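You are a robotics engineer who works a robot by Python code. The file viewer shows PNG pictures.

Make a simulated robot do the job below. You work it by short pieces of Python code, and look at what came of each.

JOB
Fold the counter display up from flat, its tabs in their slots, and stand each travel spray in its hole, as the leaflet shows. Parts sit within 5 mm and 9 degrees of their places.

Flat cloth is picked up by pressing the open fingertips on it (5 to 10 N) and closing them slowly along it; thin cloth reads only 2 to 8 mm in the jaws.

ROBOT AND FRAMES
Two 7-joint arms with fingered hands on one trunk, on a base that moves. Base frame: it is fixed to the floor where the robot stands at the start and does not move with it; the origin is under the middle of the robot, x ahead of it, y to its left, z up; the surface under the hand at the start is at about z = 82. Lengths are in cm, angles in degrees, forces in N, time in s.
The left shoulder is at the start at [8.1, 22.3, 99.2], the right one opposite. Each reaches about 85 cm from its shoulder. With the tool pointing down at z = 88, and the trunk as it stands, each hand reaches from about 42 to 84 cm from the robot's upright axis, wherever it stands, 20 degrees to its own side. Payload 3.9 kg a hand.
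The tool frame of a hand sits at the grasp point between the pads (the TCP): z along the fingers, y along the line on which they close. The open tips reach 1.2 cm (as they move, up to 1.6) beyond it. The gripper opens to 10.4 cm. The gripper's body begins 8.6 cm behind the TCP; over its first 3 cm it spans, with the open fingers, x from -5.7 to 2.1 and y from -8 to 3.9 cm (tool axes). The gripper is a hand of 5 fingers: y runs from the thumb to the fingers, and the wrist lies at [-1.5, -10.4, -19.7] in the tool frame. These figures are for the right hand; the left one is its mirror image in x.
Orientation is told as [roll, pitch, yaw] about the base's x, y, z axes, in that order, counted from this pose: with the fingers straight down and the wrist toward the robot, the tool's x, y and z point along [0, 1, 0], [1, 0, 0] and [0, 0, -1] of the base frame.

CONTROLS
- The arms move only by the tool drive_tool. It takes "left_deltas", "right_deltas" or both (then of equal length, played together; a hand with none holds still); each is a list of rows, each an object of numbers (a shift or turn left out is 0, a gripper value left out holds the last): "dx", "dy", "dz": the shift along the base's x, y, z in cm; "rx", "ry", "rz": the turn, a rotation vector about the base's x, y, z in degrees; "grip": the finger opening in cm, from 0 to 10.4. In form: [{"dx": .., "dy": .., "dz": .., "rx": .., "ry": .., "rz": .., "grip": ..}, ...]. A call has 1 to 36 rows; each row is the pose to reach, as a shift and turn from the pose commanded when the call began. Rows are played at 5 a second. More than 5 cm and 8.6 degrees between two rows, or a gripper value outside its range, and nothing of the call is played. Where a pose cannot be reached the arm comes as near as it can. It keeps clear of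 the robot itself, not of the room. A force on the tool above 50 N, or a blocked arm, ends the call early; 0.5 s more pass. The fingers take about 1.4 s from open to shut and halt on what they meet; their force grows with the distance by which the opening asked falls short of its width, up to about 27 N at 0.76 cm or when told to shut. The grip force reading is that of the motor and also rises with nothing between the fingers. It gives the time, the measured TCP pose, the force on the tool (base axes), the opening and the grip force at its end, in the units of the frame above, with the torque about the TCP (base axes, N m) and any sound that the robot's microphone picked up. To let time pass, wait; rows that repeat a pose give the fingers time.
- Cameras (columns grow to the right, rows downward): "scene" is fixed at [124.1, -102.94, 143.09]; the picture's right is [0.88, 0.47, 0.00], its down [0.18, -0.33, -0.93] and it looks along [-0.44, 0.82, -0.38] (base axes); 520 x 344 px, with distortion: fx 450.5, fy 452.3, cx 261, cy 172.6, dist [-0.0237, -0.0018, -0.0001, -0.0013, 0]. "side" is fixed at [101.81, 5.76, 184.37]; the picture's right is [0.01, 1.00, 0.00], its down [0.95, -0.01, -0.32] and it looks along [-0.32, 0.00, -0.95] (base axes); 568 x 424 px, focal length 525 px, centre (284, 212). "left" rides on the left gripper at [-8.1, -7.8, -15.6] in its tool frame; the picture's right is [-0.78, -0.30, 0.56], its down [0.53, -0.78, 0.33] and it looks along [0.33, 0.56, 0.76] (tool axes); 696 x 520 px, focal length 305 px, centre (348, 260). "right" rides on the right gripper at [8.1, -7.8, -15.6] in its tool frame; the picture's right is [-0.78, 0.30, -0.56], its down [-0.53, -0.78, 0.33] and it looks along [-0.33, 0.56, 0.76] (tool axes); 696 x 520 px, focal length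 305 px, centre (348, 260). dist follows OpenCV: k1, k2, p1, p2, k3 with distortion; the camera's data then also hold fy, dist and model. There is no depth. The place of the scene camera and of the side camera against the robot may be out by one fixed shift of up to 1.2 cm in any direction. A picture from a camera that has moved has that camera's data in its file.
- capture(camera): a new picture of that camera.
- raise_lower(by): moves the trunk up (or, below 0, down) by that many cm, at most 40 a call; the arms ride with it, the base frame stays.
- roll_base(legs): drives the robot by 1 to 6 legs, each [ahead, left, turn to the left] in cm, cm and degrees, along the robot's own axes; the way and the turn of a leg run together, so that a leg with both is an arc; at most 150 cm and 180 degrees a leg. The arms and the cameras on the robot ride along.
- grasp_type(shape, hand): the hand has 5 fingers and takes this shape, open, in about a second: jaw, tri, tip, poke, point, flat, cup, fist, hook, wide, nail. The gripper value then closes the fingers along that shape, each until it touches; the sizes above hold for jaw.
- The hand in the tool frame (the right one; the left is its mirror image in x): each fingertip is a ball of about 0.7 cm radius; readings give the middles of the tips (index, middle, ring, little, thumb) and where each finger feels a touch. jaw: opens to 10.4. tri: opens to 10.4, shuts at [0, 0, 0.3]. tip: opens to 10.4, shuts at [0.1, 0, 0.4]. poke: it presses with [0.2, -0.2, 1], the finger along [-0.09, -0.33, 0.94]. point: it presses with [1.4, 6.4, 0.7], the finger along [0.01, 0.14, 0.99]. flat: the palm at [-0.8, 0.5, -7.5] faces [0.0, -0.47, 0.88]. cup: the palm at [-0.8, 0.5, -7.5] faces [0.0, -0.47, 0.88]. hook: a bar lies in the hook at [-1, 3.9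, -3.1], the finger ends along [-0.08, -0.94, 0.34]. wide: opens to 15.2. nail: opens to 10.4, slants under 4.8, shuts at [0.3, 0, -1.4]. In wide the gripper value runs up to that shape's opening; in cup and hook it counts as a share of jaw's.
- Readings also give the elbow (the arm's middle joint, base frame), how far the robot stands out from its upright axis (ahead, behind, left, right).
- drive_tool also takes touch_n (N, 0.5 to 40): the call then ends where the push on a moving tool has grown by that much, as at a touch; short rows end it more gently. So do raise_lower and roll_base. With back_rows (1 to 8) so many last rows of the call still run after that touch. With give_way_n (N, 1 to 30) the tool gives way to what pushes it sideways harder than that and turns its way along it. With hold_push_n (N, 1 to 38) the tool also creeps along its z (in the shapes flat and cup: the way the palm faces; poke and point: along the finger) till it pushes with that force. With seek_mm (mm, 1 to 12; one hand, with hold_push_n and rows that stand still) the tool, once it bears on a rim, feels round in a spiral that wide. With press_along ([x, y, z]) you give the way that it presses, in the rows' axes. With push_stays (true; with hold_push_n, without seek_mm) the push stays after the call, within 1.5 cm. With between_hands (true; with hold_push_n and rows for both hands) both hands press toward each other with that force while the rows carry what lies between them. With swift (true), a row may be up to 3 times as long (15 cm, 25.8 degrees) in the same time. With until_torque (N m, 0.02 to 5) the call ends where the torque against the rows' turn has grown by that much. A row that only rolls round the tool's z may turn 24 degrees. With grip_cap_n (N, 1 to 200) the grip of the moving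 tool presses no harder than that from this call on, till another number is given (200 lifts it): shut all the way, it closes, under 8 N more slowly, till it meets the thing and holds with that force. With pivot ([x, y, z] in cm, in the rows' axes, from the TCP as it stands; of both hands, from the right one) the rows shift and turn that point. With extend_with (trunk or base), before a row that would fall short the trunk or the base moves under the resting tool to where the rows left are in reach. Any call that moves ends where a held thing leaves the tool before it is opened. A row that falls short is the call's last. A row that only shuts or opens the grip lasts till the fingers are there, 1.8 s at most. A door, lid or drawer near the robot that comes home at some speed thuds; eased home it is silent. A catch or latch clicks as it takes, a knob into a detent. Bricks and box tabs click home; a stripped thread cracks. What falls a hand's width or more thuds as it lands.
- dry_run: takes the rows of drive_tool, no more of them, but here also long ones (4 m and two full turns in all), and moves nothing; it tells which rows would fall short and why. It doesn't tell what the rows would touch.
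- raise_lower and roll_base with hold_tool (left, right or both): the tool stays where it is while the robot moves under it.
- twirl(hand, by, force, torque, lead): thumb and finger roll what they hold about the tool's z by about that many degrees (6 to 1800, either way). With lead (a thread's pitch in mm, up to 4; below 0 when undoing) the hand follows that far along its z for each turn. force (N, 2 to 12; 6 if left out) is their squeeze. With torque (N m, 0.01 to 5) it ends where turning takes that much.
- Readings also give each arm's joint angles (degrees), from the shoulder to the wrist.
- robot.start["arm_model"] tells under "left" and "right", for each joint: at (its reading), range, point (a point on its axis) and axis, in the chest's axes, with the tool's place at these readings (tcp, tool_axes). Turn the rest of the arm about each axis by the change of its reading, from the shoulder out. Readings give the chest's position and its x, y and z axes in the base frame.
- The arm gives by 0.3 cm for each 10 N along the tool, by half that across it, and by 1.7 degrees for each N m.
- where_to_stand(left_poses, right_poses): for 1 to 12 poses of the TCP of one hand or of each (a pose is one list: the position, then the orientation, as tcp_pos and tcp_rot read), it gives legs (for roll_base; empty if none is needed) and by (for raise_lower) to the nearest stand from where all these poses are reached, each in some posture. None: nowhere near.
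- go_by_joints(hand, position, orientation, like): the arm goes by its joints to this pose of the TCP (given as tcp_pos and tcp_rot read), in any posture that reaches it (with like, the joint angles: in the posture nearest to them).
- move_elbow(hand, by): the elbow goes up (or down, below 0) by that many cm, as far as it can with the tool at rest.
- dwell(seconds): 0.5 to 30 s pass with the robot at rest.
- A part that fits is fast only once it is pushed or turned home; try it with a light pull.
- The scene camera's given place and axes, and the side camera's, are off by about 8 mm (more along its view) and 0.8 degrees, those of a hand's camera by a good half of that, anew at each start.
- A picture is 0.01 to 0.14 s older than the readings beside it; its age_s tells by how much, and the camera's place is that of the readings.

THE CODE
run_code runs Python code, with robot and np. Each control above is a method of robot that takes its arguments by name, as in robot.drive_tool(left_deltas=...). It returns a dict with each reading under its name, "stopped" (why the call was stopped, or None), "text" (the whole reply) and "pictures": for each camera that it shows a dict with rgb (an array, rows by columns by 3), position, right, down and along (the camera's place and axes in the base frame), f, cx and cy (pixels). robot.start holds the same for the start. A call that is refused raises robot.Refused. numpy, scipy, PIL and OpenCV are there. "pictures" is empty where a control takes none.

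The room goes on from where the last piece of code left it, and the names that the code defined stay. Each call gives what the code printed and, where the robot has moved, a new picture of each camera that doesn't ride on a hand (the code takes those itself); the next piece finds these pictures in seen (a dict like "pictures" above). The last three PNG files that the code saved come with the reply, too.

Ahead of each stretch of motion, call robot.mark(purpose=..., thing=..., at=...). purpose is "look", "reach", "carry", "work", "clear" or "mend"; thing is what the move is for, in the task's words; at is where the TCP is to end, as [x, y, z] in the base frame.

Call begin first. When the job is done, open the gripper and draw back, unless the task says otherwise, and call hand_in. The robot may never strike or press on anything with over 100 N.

Request:
begin()

```text
The code runs in /workdir/runs/start0.
t: 0.0
left_tcp_pos: [51.12, 15.0, 104.83]
left_tcp_rot: [0.0, 0.1, 0.1]
left_ft_force: [-0.4, 0.0, -0.1]
left_moment: [0.01, -0.03, 0.01]
left_width: 10.4
left_grip_force: 0.1
left_shape: jaw
left_fingertips: [[-0.57, 5.73, 0.25], [1.11, 5.93, 0.44], [2.78, 6.06, 0.07], [4.31, 5.7, -1.83], [-0.05, -5.83, 0.14]]
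left_joint angles: [115.0, 34.0, -52.7, 104.9, 72.7, -115.3, 59.8]
left_elbow: [35.56, 39.24, 105.66]
right_tcp_pos: [43.16, -26.09, 111.86]
right_tcp_rot: [0.0, 0.1, 0.0]
right_ft_force: [0.3, -0.1, -0.1]
right_moment: [0.02, -0.03, -0.02]
right_width: 10.37
right_grip_force: 0.0
right_shape: jaw
right_fingertips: [[0.64, 5.81, 0.29], [-1.14, 5.87, 0.41], [-2.87, 5.91, 0.0], [-4.29, 5.77, -1.86], [-0.03, -5.91, 0.26]]
right_joint angles: [133.7, 53.9, -58.7, 106.6, -87.2, 115.3, -128.0]
right_elbow: [25.49, -47.53, 110.24]
trunk travel left (down, up): [-12.5, 26.6]
robot x, y, heading: [-0.13, -0.25, -0.0]
stands out: [58.7, 43.9, 47.0, 55.6]
chest position: [4.32, -0.02, 100.09]
chest axes: [[0.968, 0.0001, -0.251], [0.0, 1.0, 0.0006], [0.251, -0.0005, 0.968]]
at 0 s; pictures: scene, side
```

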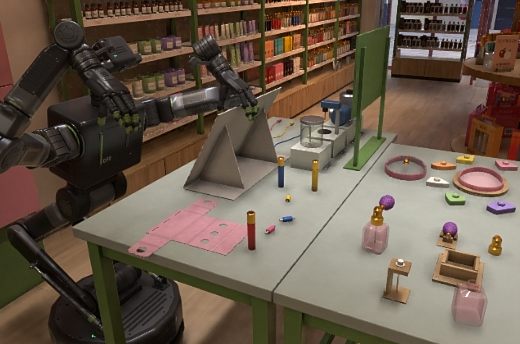

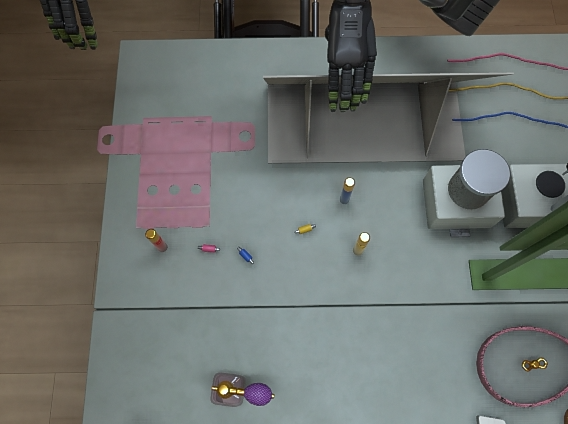

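```python
import numpy as np, cv2
from PIL import Image
print(robot.start.keys())
P={}
for c in ['scene','side','left','right']:
    r=robot.capture(camera=c)
    P[c]=r['pictures'][c]
    print(c,{k:(v if k!='rgb' else v.shape) for k,v in P[c].items()})
def save(name,a,s=1):
    im=Image.fromarray(np.ascontiguousarray(a).astype(np.uint8))
    if s!=1: im=im.resize((int(im.width*s),int(im.height*s)),Image.LANCZOS)
    im.save(name)
save('l.png',P['left']['rgb'],1.5);save('r.png',P['right']['rgb'],1.5)
save('s.png',P['side']['rgb'][90:290,80:280],5)
print(robot.start['arm_model'])
```

```text
dict_keys(['stopped', 'text', 't', 'left_tcp_pos', 'left_tcp_rot', 'left_ft_force', 'left_moment', 'left_width', 'left_grip_force', 'left_shape', 'left_fingertips', 'left_joint angles', 'left_elbow', 'right_tcp_pos', 'right_tcp_rot', 'right_ft_force', 'right_moment', 'right_width', 'right_grip_force', 'right_shape', 'right_fingertips', 'right_joint angles', 'right_elbow', 'trunk travel left (down, up)', 'robot x, y, heading', 'stands out', 'chest position', 'chest axes', 'pictures', 'arm_model'])
scene {'position': array([ 124.1 , -102.94,  143.09]), 'right': array([0.8826, 0.4702, 0.    ]), 'down': array([ 0.1779, -0.3338, -0.9257]), 'along': array([-0.4353,  0.817 , -0.3783]), 'f': 450.5, 'cx': 261.0, 'cy': 172.6, 'fy': 452.3, 'dist': array([-0.0237, -0.0018, -0.0001, -0.0013,  0.    ]), 'model': 'radial', 'age_s': 0.023, 'rgb': (344, 520, 3)}
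side {'position': array([101.81,   5.76, 184.37]), 'right': array([0.009, 1.   , 0.   ]), 'down': array([ 0.9472, -0.0085, -0.3206]), 'along': array([-0.3206,  0.0029, -0.9472]), 'f': 524.9, 'cx': 284.0, 'cy': 212.0, 'age_s': 0.036, 'rgb': (424, 568, 3)}
left {'position': array([ 43.37,   6.67, 120.67]), 'right': array([-0.295 , -0.7757, -0.558 ]), 'down': array([-0.7778,  0.534 , -0.3314]), 'along': array([ 0.555 ,  0.3362, -0.7608]), 'f': 305.0, 'cx': 348.0, 'cy': 260.0, 'age_s': 0.033, 'rgb': (520, 696, 3)}
right {'position': array([ 35.37, -17.93, 127.31]), 'right': array([ 0.2963, -0.7779,  0.5542]), 'down': array([-0.7783, -0.5331, -0.3321]), 'along': array([ 0.5537, -0.3328, -0.7634]), 'f': 305.0, 'cx': 348.0, 'cy': 260.0, 'age_s': 0.018, 'rgb': (520, 696, 3)}
{'left': {'at': [115.0, 33.99, -52.72, 104.89, 72.7, -115.31, 59.79], 'range': [[-66.0, 170.0], [-23.0, 147.0], [-147.0, 147.0], [2.0, 144.0], [-164.0, 164.0], [-115.0, 115.0], [-172.0, 172.0]], 'point': [[3.76, 15.41, 0.01], [3.76, 22.36, 0.01], [11.14, 27.85, 3.47], [28.65, 39.36, 13.01], [29.66, 32.54, 20.09], [28.58, 16.48, 32.89], [32.89, 16.48, 29.48]], 'axis': [[-0.0001, -1.0, 0.0005], [-0.4248, 0.0005, 0.9053], [-0.7507, -0.5591, -0.3519], [0.6444, -0.5027, -0.5762], [0.0526, 0.7809, -0.6225], [-0.5367, -0.5036, -0.6771], [-0.7838, 0.0004, 0.621]], 'slides': [False, False, False, False, False, False, False], 'tcp': [43.66, 14.97, 16.44], 'tool_axes': [[0.0, 1.0, -0.0006], [0.9677, 0.0002, 0.2522], [0.2522, -0.0006, -0.9677]]}, 'right': {'at': [133.74, 53.91, -58.7, 106.55, -87.2, 115.27, -127.99], 'range': [[-66.0, 170.0], [-23.0, 147.0], [-147.0, 147.0], [2.0, 144.0], [-164.0, 164.0], [-115.0, 115.0], [-172.0, 172.0]], 'point': [[3.76, -15.3, 0.03], [3.76, -22.25, 0.03], [7.93, -30.19, 4.05], [17.94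, -47.71, 15.12], [18.94, -42.07, 23.18], [19.17, -27.41, 37.59], [23.48, -27.42, 34.18]], 'axis': [[-0.0001, -1.0, 0.0005], [0.693, -0.0005, -0.7209], [0.4245, -0.808, 0.4086], [-0.8949, -0.3057, 0.3251], [0.0111, 0.713, 0.7011], [-0.4894, 0.6153, -0.618], [0.7838, -0.0003, -0.6211]], 'slides': [False, False, False, False, False, False, False], 'tcp': [34.25, -25.92, 21.14], 'tool_axes': [[0.0, 1.0, -0.0005], [0.9677, 0.0001, 0.2522], [0.2522, -0.0005, -0.9677]]}}
at 0 s; pictures: l.png, r.png, s.png
```

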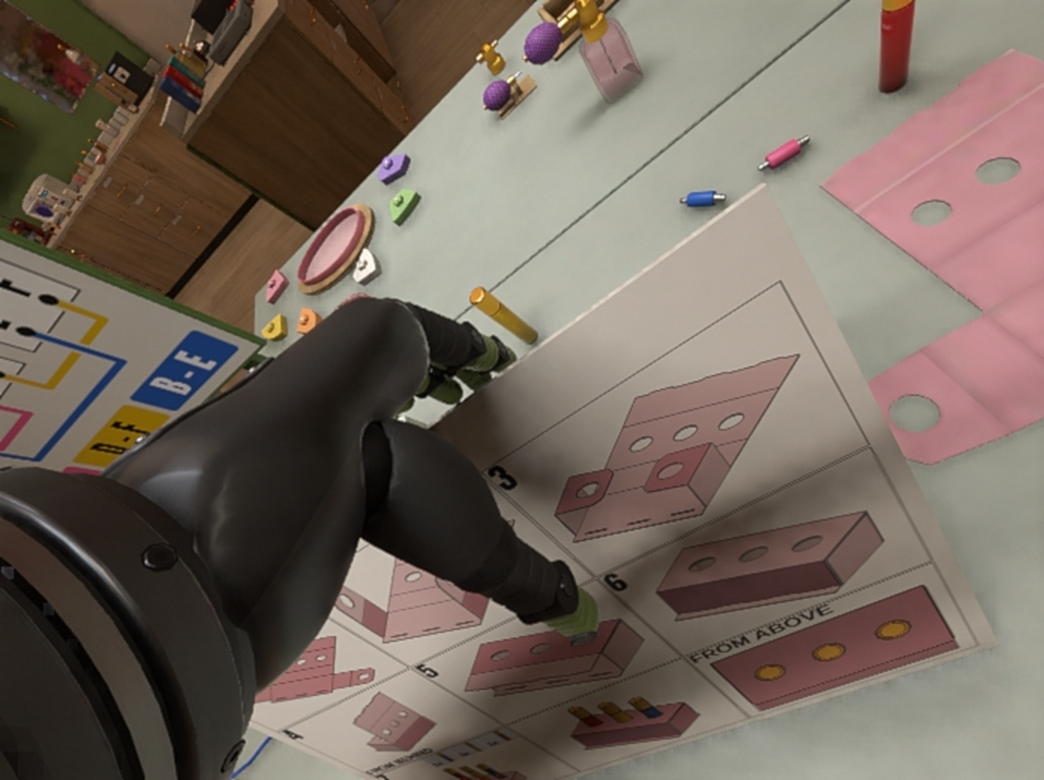

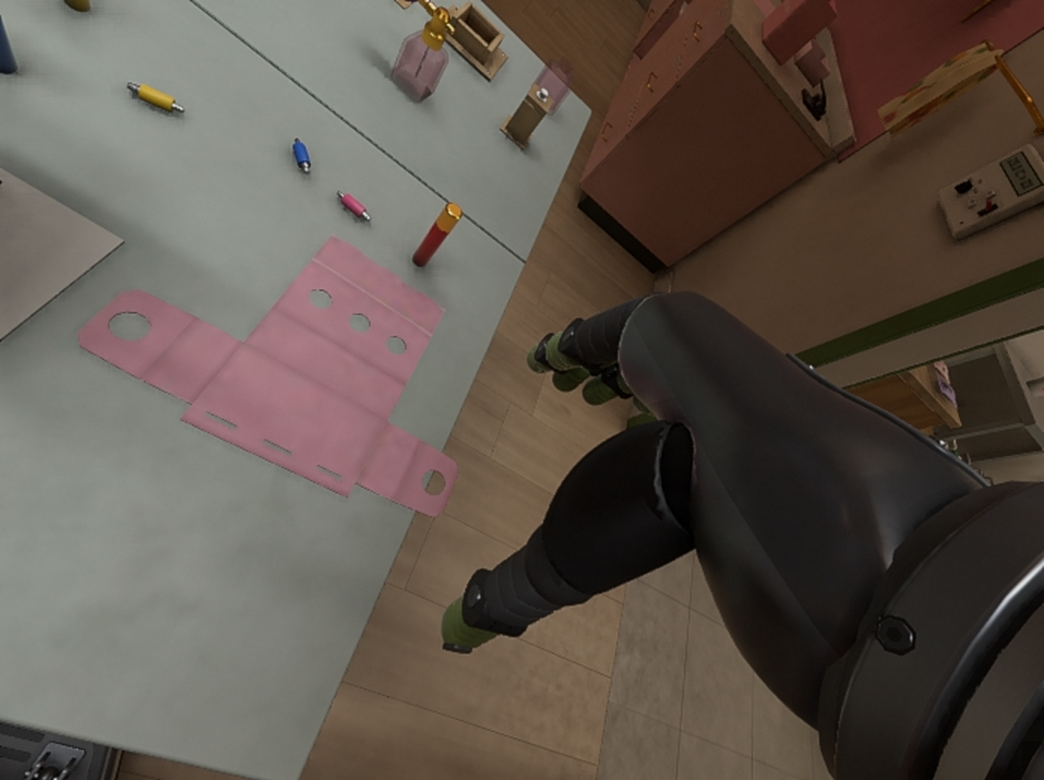

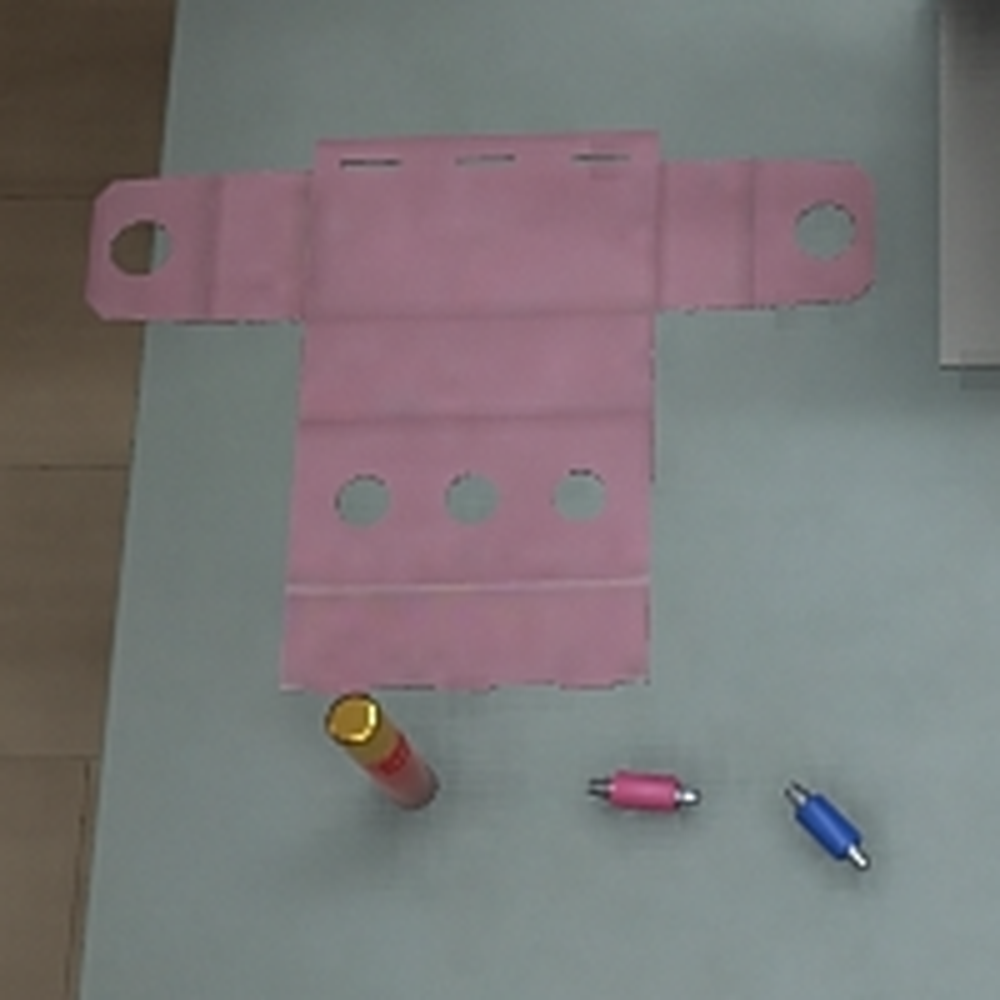

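```python
def ray(p,u,v):
    fy=p.get('fy',p['f'])
    if 'dist' in p:
        K=np.array([[p['f'],0,p['cx']],[0,fy,p['cy']],[0,0,1.]])
        x,y=cv2.undistortPoints(np.array([[[u,v]]],float),K,np.array(p['dist']))[0,0]
    else:
        x=(u-p['cx'])/p['f'];y=(v-p['cy'])/fy
    d=p['right']*x+p['down']*y+p['along']
    return d/np.linalg.norm(d)
def onz(p,u,v,z):
    d=ray(p,u,v);return p['position']+d*(z-p['position'][2])/d[2]
def proj(p,X):
    X=np.asarray(X,float)-p['position']
    x=X@p['right'];y=X@p['down'];z=X@p['along']
    x=x/z;y=y/z
    if 'dist' in p:
        k1,k2,p1,p2,k3=p['dist'];r2=x*x+y*y;k=1+k1*r2+k2*r2*r2+k3*r2**3
        x,y=x*k+2*p1*x*y+p2*(r2+2*x*x),y*k+p1*(r2+2*y*y)+2*p2*x*y
    return np.stack([p['cx']+p['f']*x,p['cy']+p.get('fy',p['f'])*y],-1)
def tri(obs):
    A=np.zeros((3,3));b=np.zeros(3)
    for p,u,v in obs:
        d=ray(p,u,v);M=np.eye(3)-np.outer(d,d);A+=M;b+=M@p['position']
    X=np.linalg.solve(A,b)
    return X,[np.round(proj(p,X)-[u,v],1) for p,u,v in obs]
def rect(p,o,eu,ev,w,h,s):
    u,v=np.meshgrid(np.arange(int(w*s))/s,np.arange(int(h*s))/s)
    X=np.array(o)+u[...,None]*np.array(eu)+v[...,None]*np.array(ev)
    m=proj(p,X).astype(np.float32)
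    return cv2.remap(np.ascontiguousarray(p['rgb']),m[...,0],m[...,1],cv2.INTER_CUBIC)
def top(p,z,x0,x1,y0,y1,s=25,grid=True):
    # picture: up = +x, left = +y
    im=rect(p,[x1,y1,z],[0,-1,0],[-1,0,0],y1-y0,x1-x0,s).copy()
    if grid:
        for x in range(int(np.ceil(x0)),int(x1)+1):
            v=int((x1-x)*s); cv2.line(im,(0,v),(12 if x%5==0 else 5,v),(255,255,0),1)
            if x%5==0: cv2.putText(im,str(x),(14,v+4),0,0.45,(255,255,0),1)
        for y in range(int(np.ceil(y0)),int(y1)+1):
            u=int((y1-y)*s); cv2.line(im,(u,0),(u,12 if y%5==0 else 5),(255,255,0),1)
            if y%5==0: cv2.putText(im,str(y),(u-10,26),0,0.45,(255,255,0),1)
    return im
P0=dict(P)
# leaflet corners
print(tri([(P['left'],765/1.5,184/1.5),(P['side'],263,76),(P['right'],-200,0)][:2]))
print(onz(P['left'],995/1.5,645/1.5,82), onz(P['right'],123/1.5,241/1.5,82))
print(tri([(P['side'],263,76),(P['scene'],218,113)]),tri([(P['side'],514,73),(P['scene'],281,87)]))
save('a.png',top(P['right'],82,42,74,-36,2,26))
save('b.png',top(P['side'],82,42,74,-36,2,26))
save('c.png',top(P['left'],82,42,74,-36,2,26))
```

```text
(array([ 52.66826844,   2.73620779, 109.39098344]), [array([ 0.1, -0.1]), array([ 0., -0.])])
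[38.70846579  2.39915379 82.        ] [57.20835194  2.73382423 82.        ]
(array([ 53.39659049,   2.86831874, 109.98858996]), [array([0.7, 1.8]), array([-0.9, -0.5])]) (array([ 53.54053561,  43.96348266, 110.17188225]), [array([0.9, 2.9]), array([-1.3, -0.6])])
at 0 s; pictures: a.png, b.png, c.png
```

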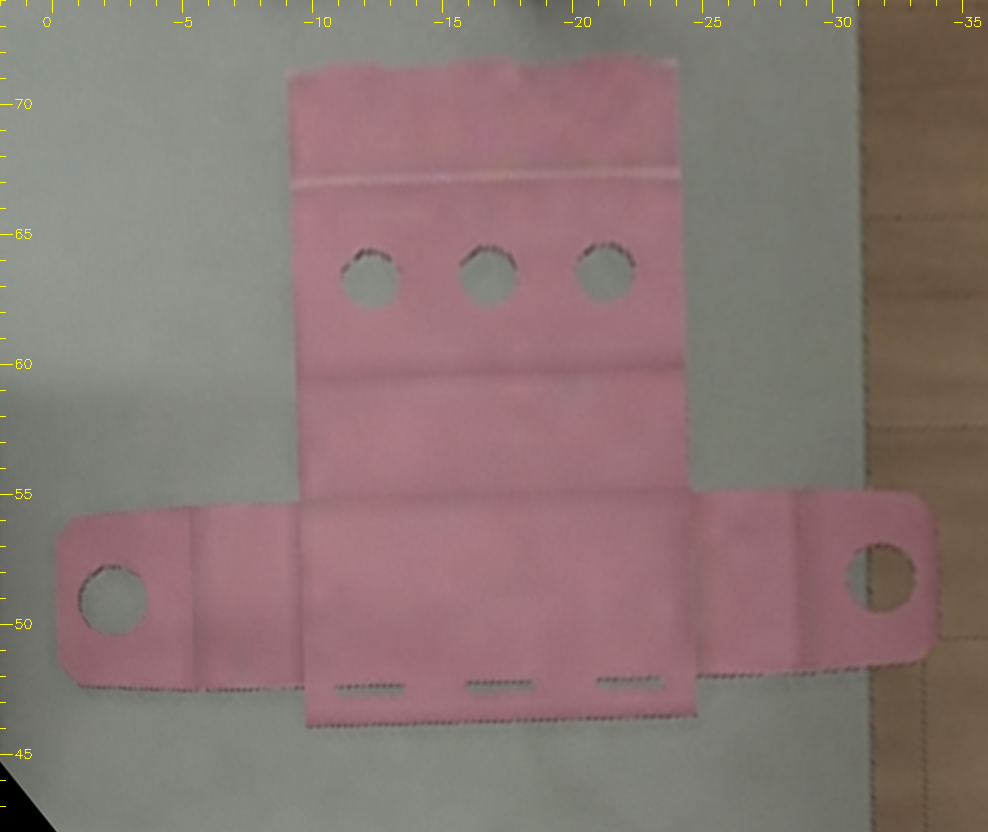

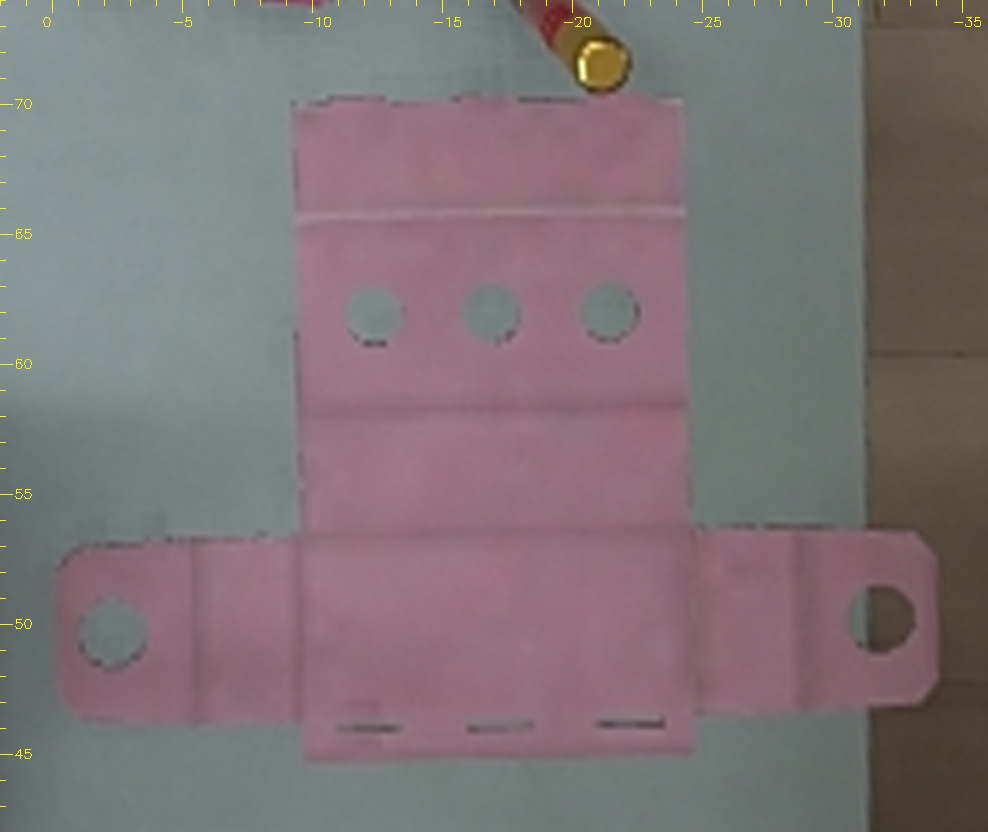

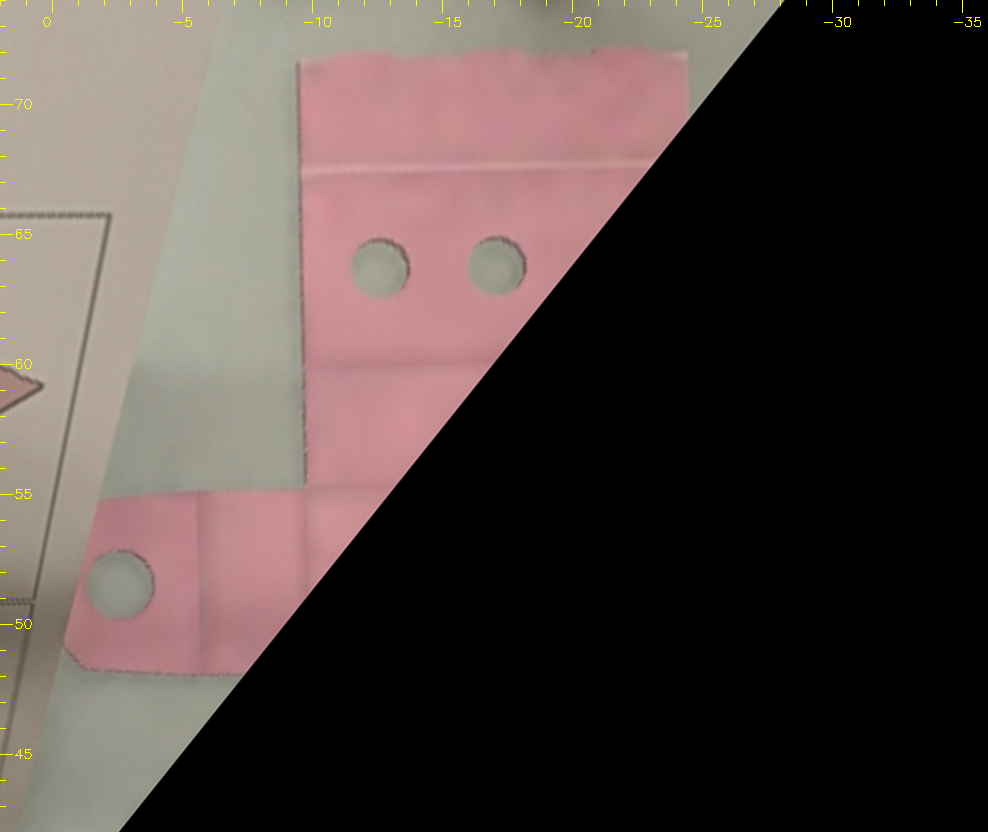

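```python
o=np.array([52.67,44,109.4]); ev=np.array([38.7,2.4,82])-np.array([52.67,2.74,109.4]); ev[1]=0; L=np.linalg.norm(ev); ev/=L
im=rect(P['left'],o-ev*1+[0,1,0],[0,-1,0],ev,44,L+2,30)
save('a.png',im)
save('b.png',P['scene']['rgb'][170:280,110:300],6)
save('c.png',P['left']['rgb'][380:520,160:500],4)
```

```text
at 0 s; pictures: a.png, b.png, c.png
```

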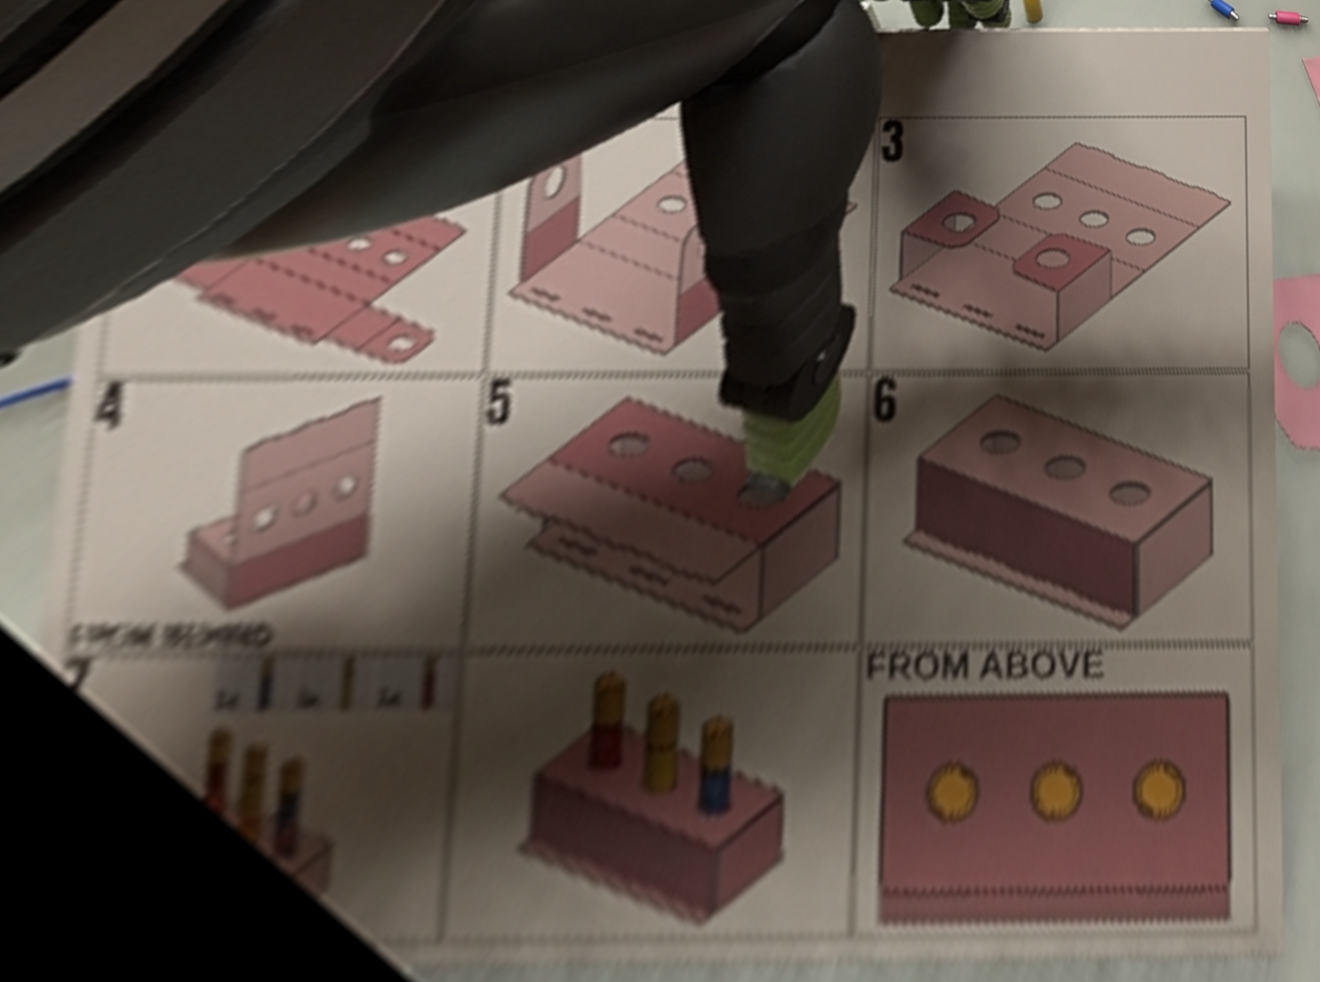

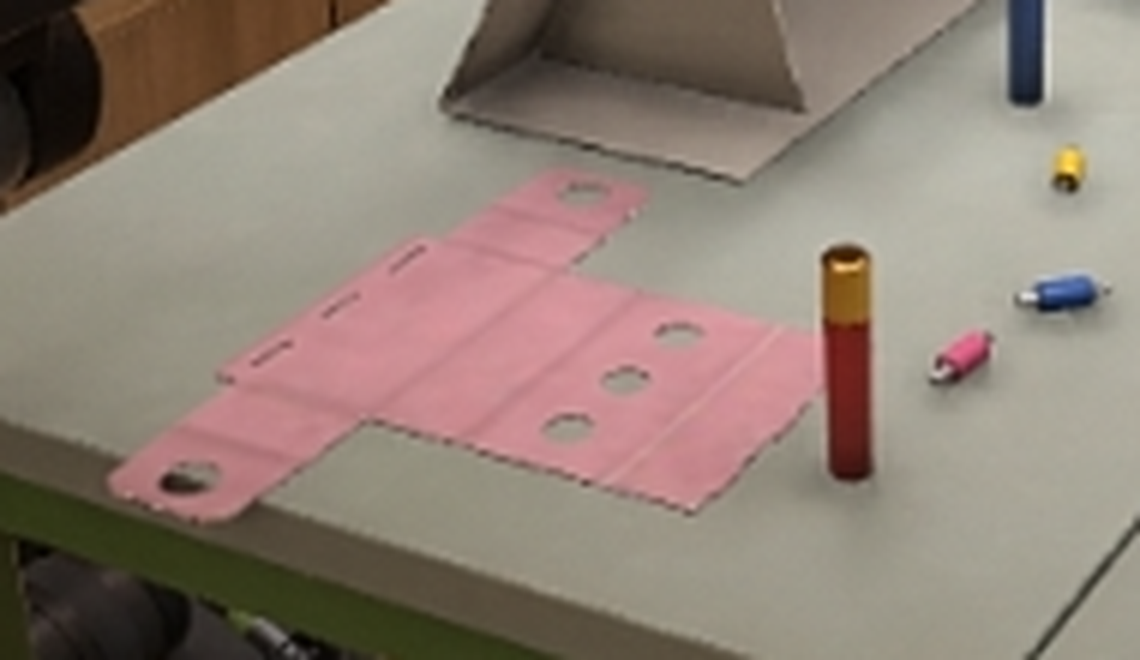

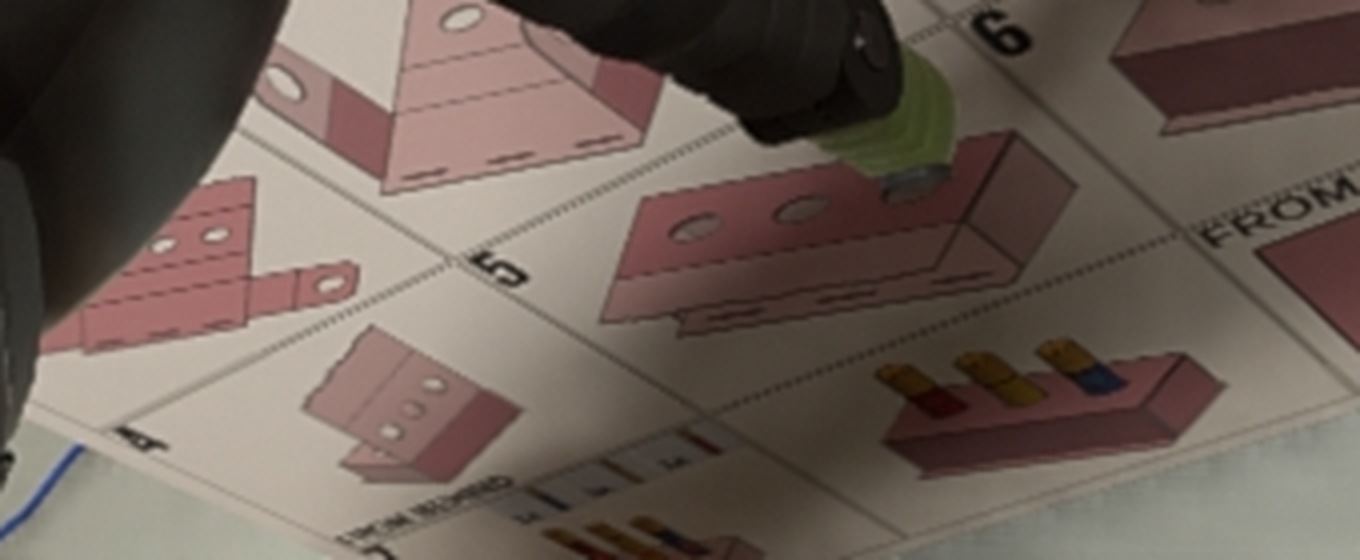

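```python
def avg(cam,n=6):
    ps=[robot.capture(camera=cam)['pictures'][cam] for i in range(n)]
    p=dict(ps[-1]); p['rgb']=np.mean([q['rgb'].astype(float) for q in ps],0).round().astype(np.uint8); return p
P0={c:avg(c) for c in ['scene','side','left','right']}
def crop(p,u0,u1,v0,v1,s,g=1.0):
    a=p['rgb'][v0:v1,u0:u1]
    a=(255*(a/255.)**g).astype(np.uint8)
    a=cv2.resize(a,None,fx=s,fy=s,interpolation=cv2.INTER_CUBIC)
    for u in range((u0+9)//10*10,u1,10):
        x=int((u-u0+0.5)*s);cv2.line(a,(x,0),(x,6),(255,255,0),1)
        if u%20==0: cv2.putText(a,str(u),(x-12,18),0,0.4,(255,255,0),1)
    for v in range((v0+9)//10*10,v1,10):
        y=int((v-v0+0.5)*s);cv2.line(a,(0,y),(6,y),(255,255,0),1)
        if v%20==0: cv2.putText(a,str(v),(8,y+4),0,0.4,(255,255,0),1)
    return a
a=crop(P0['right'],280,380,360,450,6,0.6);b=crop(P0['right'],340,440,200,290,6,0.6)
save('a.png',np.hstack([a,b]))
save('b.png',crop(P0['right'],40,320,120,360,4))
save('c.png',top(P0['side'],82,20,100,-45,50,11))
for n,(u,v) in dict(corner=(121,40),c2=(95,309),c3=(560,34)).items(): print(n,onz(P0['side'],u,v,82))
```

```text
corner [ 24.76923961 -31.29714266  82.        ]
c2 [ 86.67482271 -30.72894231  82.        ]
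c3 [24.0296185  70.66260179 82.        ]
at 0 s; pictures: a.png, b.png, c.png
```

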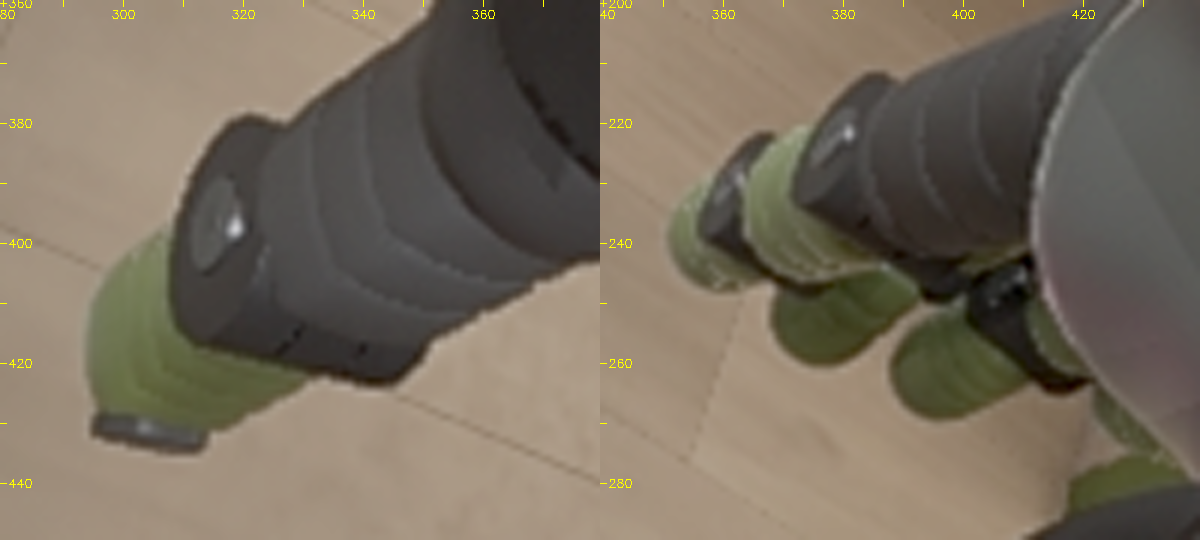

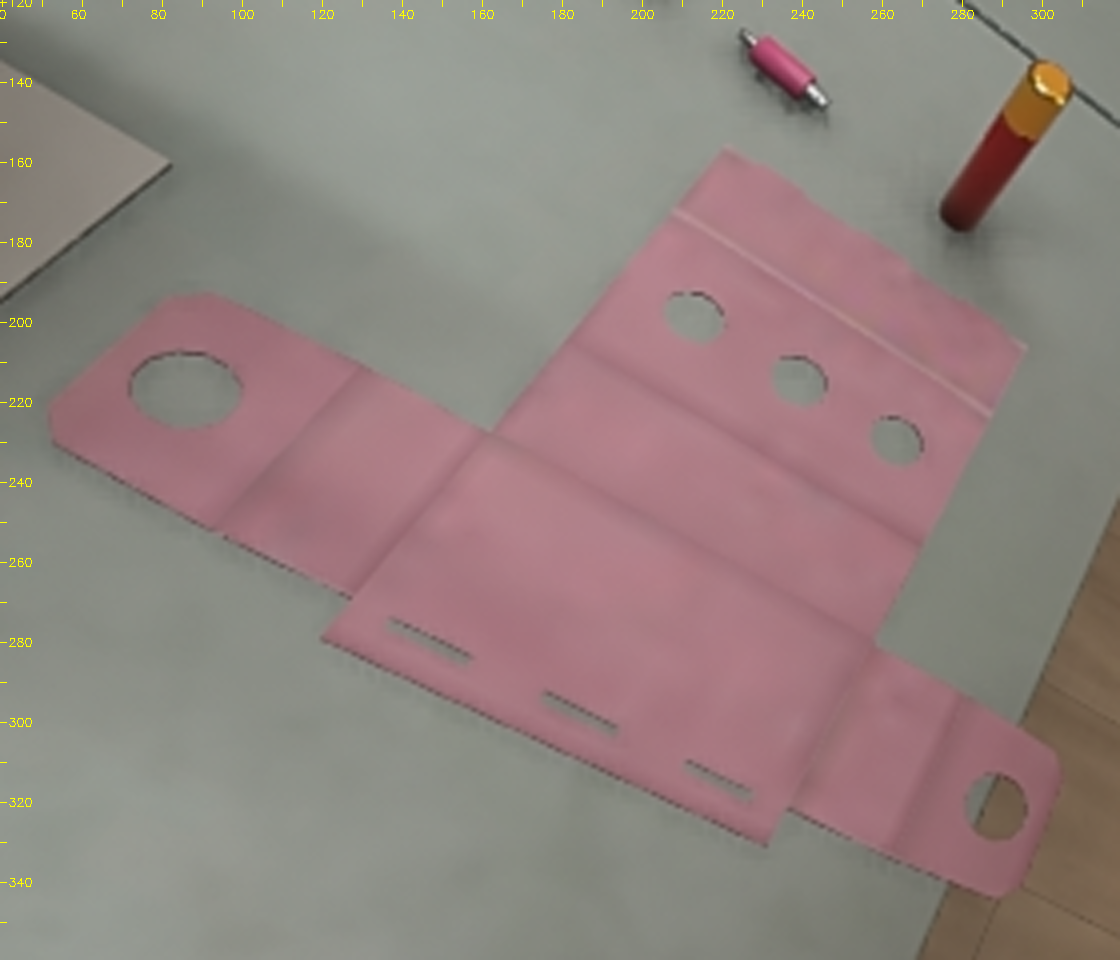

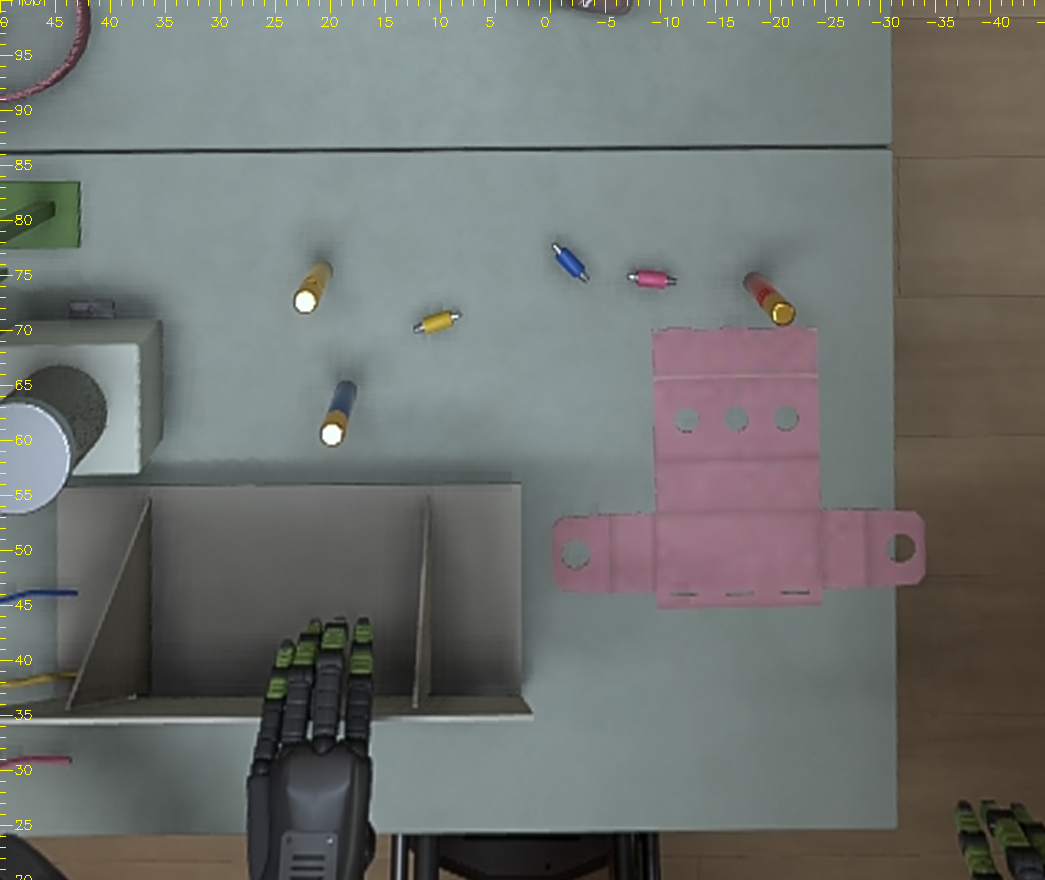

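```python
from scipy.spatial.transform import Rotation as Rot, Slerp
from scipy.optimize import least_squares
from scipy import ndimage as ndi
def pink(a):
    a=a.astype(float); return (a[...,0]-a[...,1])/(a.sum(-1)+1)*3
def holes(p,z,x0,x1,y0,y1,s=30):
    im=top(p,z,x0,x1,y0,y1,s,False); k=pink(im)
    hi=np.percentile(k,90); lo=np.percentile(k[im.sum(-1)>30],10); m=k<(hi+lo)/2
    lab,n=ndi.label(m); out=[]
    for i in range(1,n+1):
        v,u=np.nonzero(lab==i); A=len(v)/s/s
        if 0.3<A<9: out.append((round(x1-v.mean()/s,2),round(y1-u.mean()/s,2),round(2*np.sqrt(A/np.pi),2),round((v.max()-v.min())/s,2),round((u.max()-u.min())/s,2)))
    return out
for c in P0: print(c,holes(P0[c],82.15,42,74,-36,2))
save('a.png',crop(P0['scene'],30,230,200,344,5,0.6))
save('b.png',crop(P0['scene'],230,340,140,260,8))
save('c.png',np.hstack([crop(P0['side'],320,390,165,265,8),crop(P0['side'],130,200,165,265,8)]))
```

```text
scene [(np.float64(63.11), np.float64(-19.91), np.float64(1.92), np.float64(1.9), np.float64(1.97)), (np.float64(62.99), np.float64(-15.32), np.float64(1.86), np.float64(1.83), np.float64(1.93)), (np.float64(62.87), np.float64(-10.66), np.float64(1.81), np.float64(1.73), np.float64(1.87)), (np.float64(51.33), np.float64(-30.33), np.float64(1.59), np.float64(2.07), np.float64(1.37)), (np.float64(50.46), np.float64(-0.38), np.float64(2.22), np.float64(2.27), np.float64(2.27))]
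side [(np.float64(62.12), np.float64(-21.35), np.float64(2.16), np.float64(2.13), np.float64(2.1)), (np.float64(62.04), np.float64(-16.84), np.float64(2.19), np.float64(2.17), np.float64(2.2)), (np.float64(61.95), np.float64(-12.34), np.float64(2.16), np.float64(2.13), np.float64(2.1)), (np.float64(50.3), np.float64(-31.1), np.float64(1.35), np.float64(1.87), np.float64(0.93)), (np.float64(49.76), np.float64(-2.32), np.float64(2.55), np.float64(2.6), np.float64(2.57))]
left [(np.float64(63.66), np.float64(-16.97), np.float64(2.15), np.float64(2.13), np.float64(2.13)), (np.float64(63.58), np.float64(-12.5), np.float64(2.14), np.float64(2.1), np.float64(2.13)), (np.float64(51.49), np.float64(-2.55), np.float64(2.56), np.float64(2.53), np.float64(2.5))]
right [(np.float64(63.38), np.float64(-21.25), np.float64(2.16), np.float64(2.1), np.float64(2.17)), (np.float64(63.24), np.float64(-16.77), np.float64(2.17), np.float64(2.13), np.float64(2.2)), (np.float64(63.1), np.float64(-12.28), np.float64(2.16), np.float64(2.13), np.float64(2.2)), (np.float64(51.71), np.float64(-31.1), np.float64(1.38), np.float64(1.97), np.float64(0.97)), (np.float64(50.85), np.float64(-2.41), np.float64(2.55), np.float64(2.5), np.float64(2.5)), (np.float64(47.68), np.float64(-22.28), np.float64(0.95), np.float64(0.33), np.float64(2.4)), (np.float64(47.54), np.float64(-17.19), np.float64(0.97), np.float64(0.33), np.float64(2.43)), (np.float64(47.4), np.float64(-12.23), np.float64(1.01), np.float64(0.37), np.float64(2.5))]
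at 0 s; pictures: a.png, b.png, c.png
```

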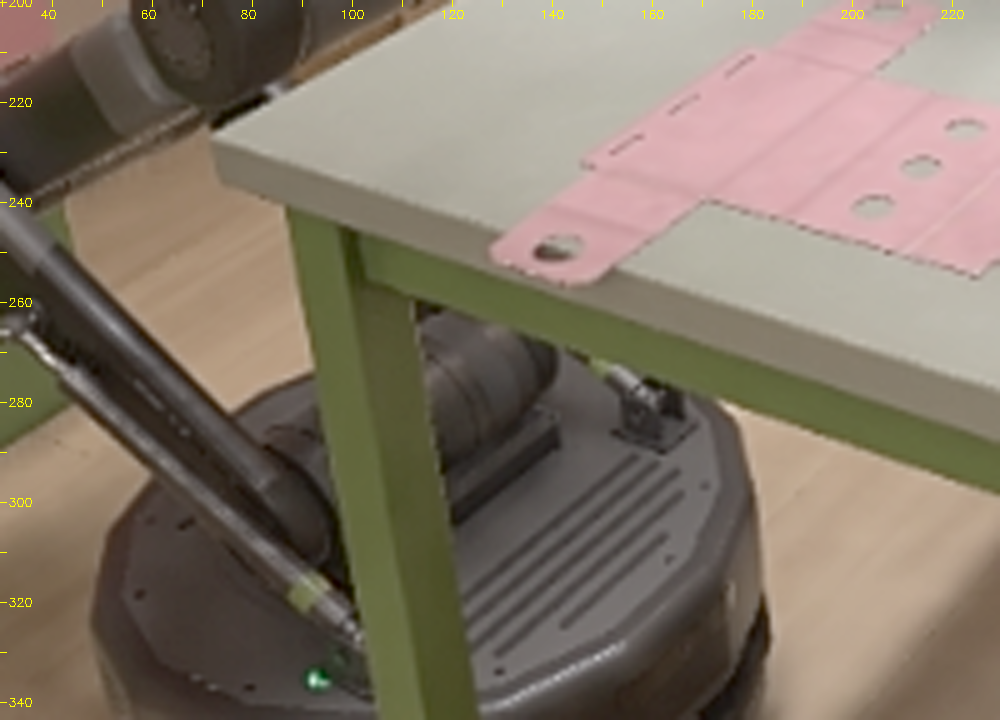

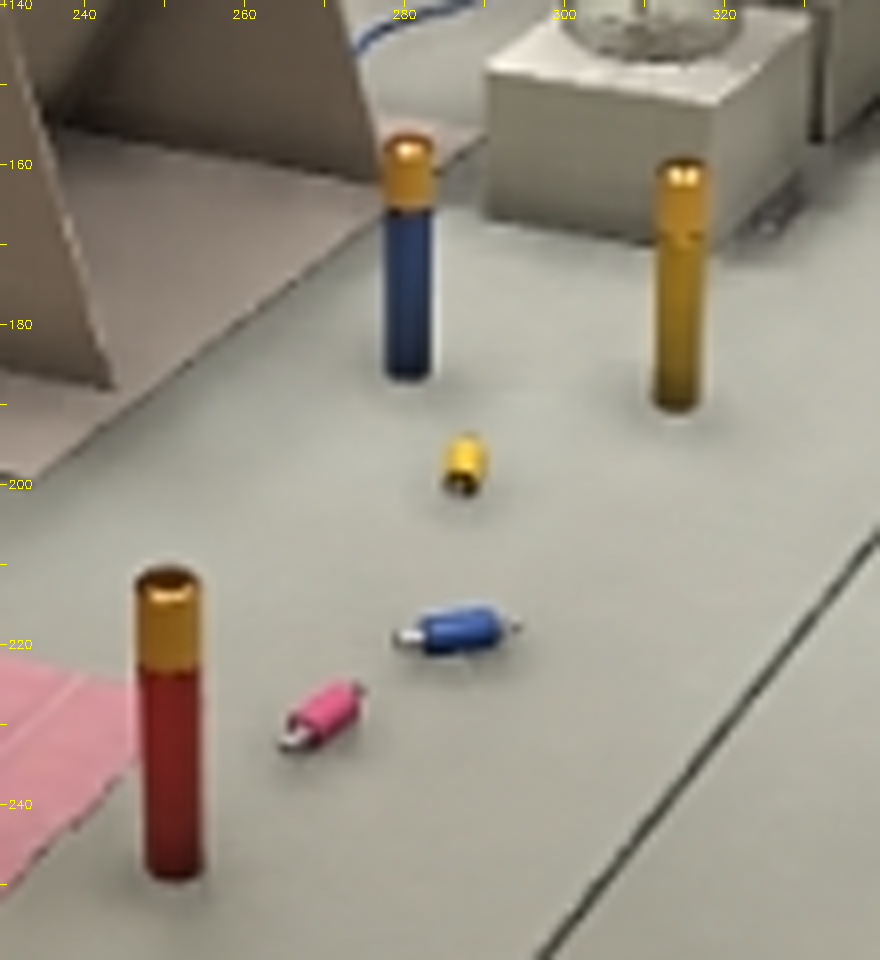

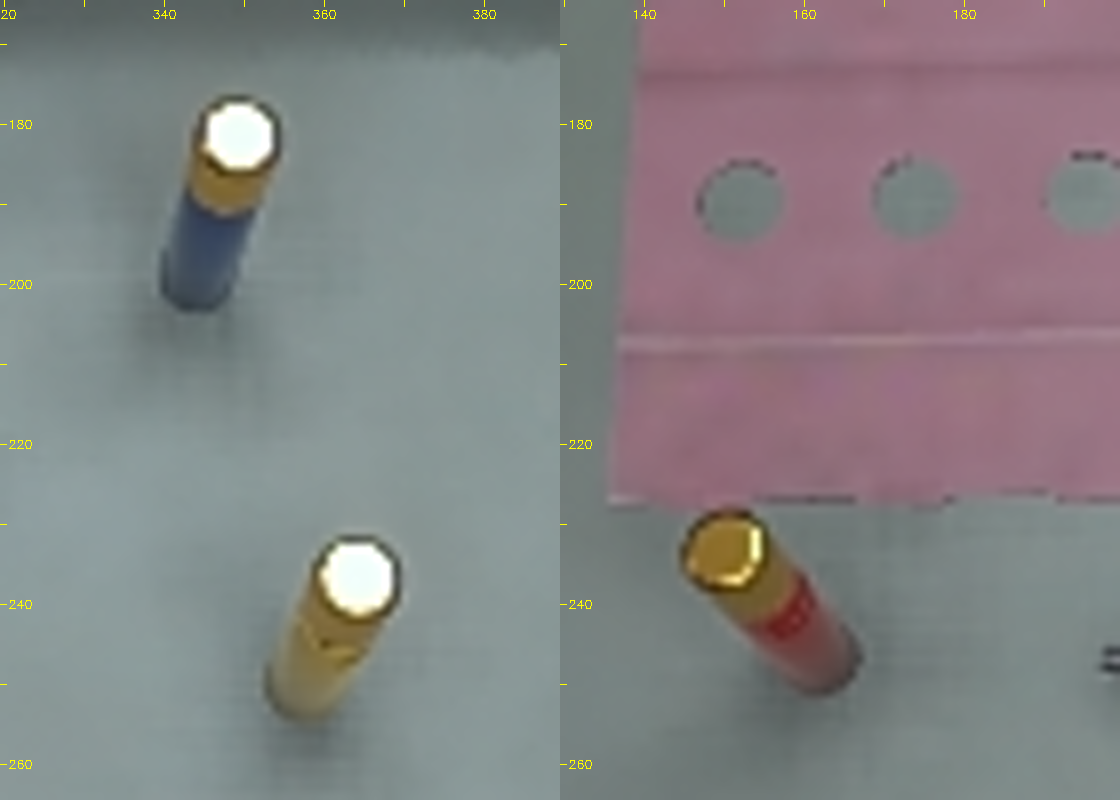

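```python
np.set_printoptions(precision=2,suppress=True,linewidth=150)
CAL={c:np.zeros(6) for c in ['scene','side','left','right']}
def cor(p,c,cal=None):
    k=CAL[c] if cal is None else cal
    M=np.stack([p['right'],p['down'],p['along']],1)
    M2=M@Rot.from_rotvec(np.radians(k[3:])).as_matrix()
    q=dict(p);q['position']=p['position']+M@k[:3];q['right'],q['down'],q['along']=M2.T;return q
OBS=[]  # cam, picture, name, uv, sigma
def addz(c,p,name,x,y,z=82.15,s=0.3): OBS.append((c,p,name,proj(p,[x,y,z]),s))
H={'scene':dict(hR=(63.11,-19.91),hM=(62.99,-15.32),hL=(62.87,-10.66),fL=(50.46,-0.38)),
'side':dict(hR=(62.12,-21.35),hM=(62.04,-16.84),hL=(61.95,-12.34),fL=(49.76,-2.32)),
'left':dict(hM=(63.66,-16.97),hL=(63.58,-12.5),fL=(51.49,-2.55)),
'right':dict(hR=(63.38,-21.25),hM=(63.24,-16.77),hL=(63.1,-12.28),fL=(50.85,-2.41))}
for c in H:
    for n,xy in H[c].items(): addz(c,P0[c],n,*xy)
def add(c,p,name,u,v,s=0.5): OBS.append((c,p,name,np.array([u,v],float),s))
add('side',P0['side'],'red',150.1,233.2);add('side',P0['side'],'blue',349.1,181.2);add('side',P0['side'],'yel',363.7,236.4)
add('scene',P0['scene'],'red',250.5,211.9);add('scene',P0['scene'],'blue',280.6,157.1);add('scene',P0['scene'],'yel',314.7,160.2)
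add('right',P0['right'],'red',301.8,139.8);add('left',P0['left'],'yel',318.3,196.5,1)
add('scene',P0['scene'],'tc',72.3,226.3,1);add('side',P0['side'],'tc',120.5,40,1)
add('side',P0['side'],'lb',263,76,1);add('scene',P0['scene'],'lb',218,113,1);add('left',P0['left'],'lb',509.6,122.3,1)
LM={}
def bundle(zfix={},verbose=True):
    names=sorted({o[2] for o in OBS}); cams=list(CAL)
    for n in names:
        if n not in LM:
            ob=[(cor(o[1],o[0]),*o[3]) for o in OBS if o[2]==n]
            LM[n]=tri(ob)[0] if len(ob)>1 else onz(*ob[0],82.15)
    def res(x):
        cal={c:x[6*i:6*i+6] for i,c in enumerate(cams)}; L={n:x[24+3*i:27+3*i] for i,n in enumerate(names)}
        r=[(proj(cor(p,c,cal[c]),L[n])-uv)/s for c,p,n,uv,s in OBS]
        for c in cams:
            r.append(cal[c]/(np.array([.7,.7,.9,.5,.5,.5]) if c in('scene','side') else np.array([.28,.28,.35,.28,.28,.28])))
        fl=[n for n in names if n[0] in 'hfs' and n[1] in 'LMR' or n[0]=='k']
        for n in fl: r.append([(L[n][2]-x[-1])/0.02])
        r.append([(x[-1]-ZC[0])/ZC[1]])
        return np.concatenate(r)
    x0=np.concatenate([CAL[c] for c in cams]+[LM[n] for n in names]+[[82.15]])
    s=least_squares(res,x0,loss='soft_l1',f_scale=2)
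    for i,c in enumerate(cams): CAL[c]=s.x[6*i:6*i+6]
    for i,n in enumerate(names): LM[n]=s.x[24+3*i:27+3*i]
    if verbose:
        print('cost',s.cost,'z',s.x[-1]);print(CAL);print({n:LM[n] for n in names})
        print([(o[0],o[2],np.round(s.fun[2*i:2*i+2]*o[4],1)) for i,o in enumerate(OBS) if np.abs(s.fun[2*i:2*i+2]).max()>2.5])
ZC=[82.15,0.4]
bundle()
sc=cor(P0['scene'],'scene')
# table leg: near outer corner edge, at the top
for uv in [(87,241),(98,245)]: print('leg',onz(sc,*uv,78.5))
for uv in [(48,322),(184,322)]: print('base',onz(sc,*uv,22))
R0=np.array([[0,1,0],[1,0,0],[0,0,-1.]]).T
def RM(rpy): return Rot.from_euler('xyz',rpy,degrees=True).as_matrix()@R0
def RPY(R): return Rot.from_matrix(R@R0.T).as_euler('xyz',degrees=True)
```

```text
cost 5.2090582802433305 z 82.04269432648962
{'scene': array([ 0.11,  0.36,  0.68, -0.35, -0.3 ,  0.17]), 'side': array([-0.  ,  0.23, -0.14, -0.58, -0.1 , -0.24]), 'left': array([-0.08,  0.13, -0.29, -0.17,  0.  , -0.  ]), 'right': array([ 0.13, -0.04,  0.19, -0.14,  0.1 ,  0.4 ])}
{'blue': array([65.84, 18.17, 92.17]), 'fL': array([51.24, -2.55, 82.04]), 'hL': array([ 63.42, -12.53,  82.04]), 'hM': array([ 63.52, -17.03,  82.04]), 'hR': array([ 63.62, -21.52,  82.04]), 'lb': array([ 53.34,   2.43, 108.5 ]), 'red': array([ 75.76, -18.58,  92.04]), 'tc': array([ 26.56, -31.64,  81.7 ]), 'yel': array([76.61, 20.35, 92.2 ])}
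[]
leg [ 31.7  -31.69  78.5 ]
leg [ 35.93 -31.75  78.5 ]
base [-15.73 -19.55  22.  ]
base [31.16  5.72 22.  ]
at 0 s; pictures: none, as the robot has not moved
```

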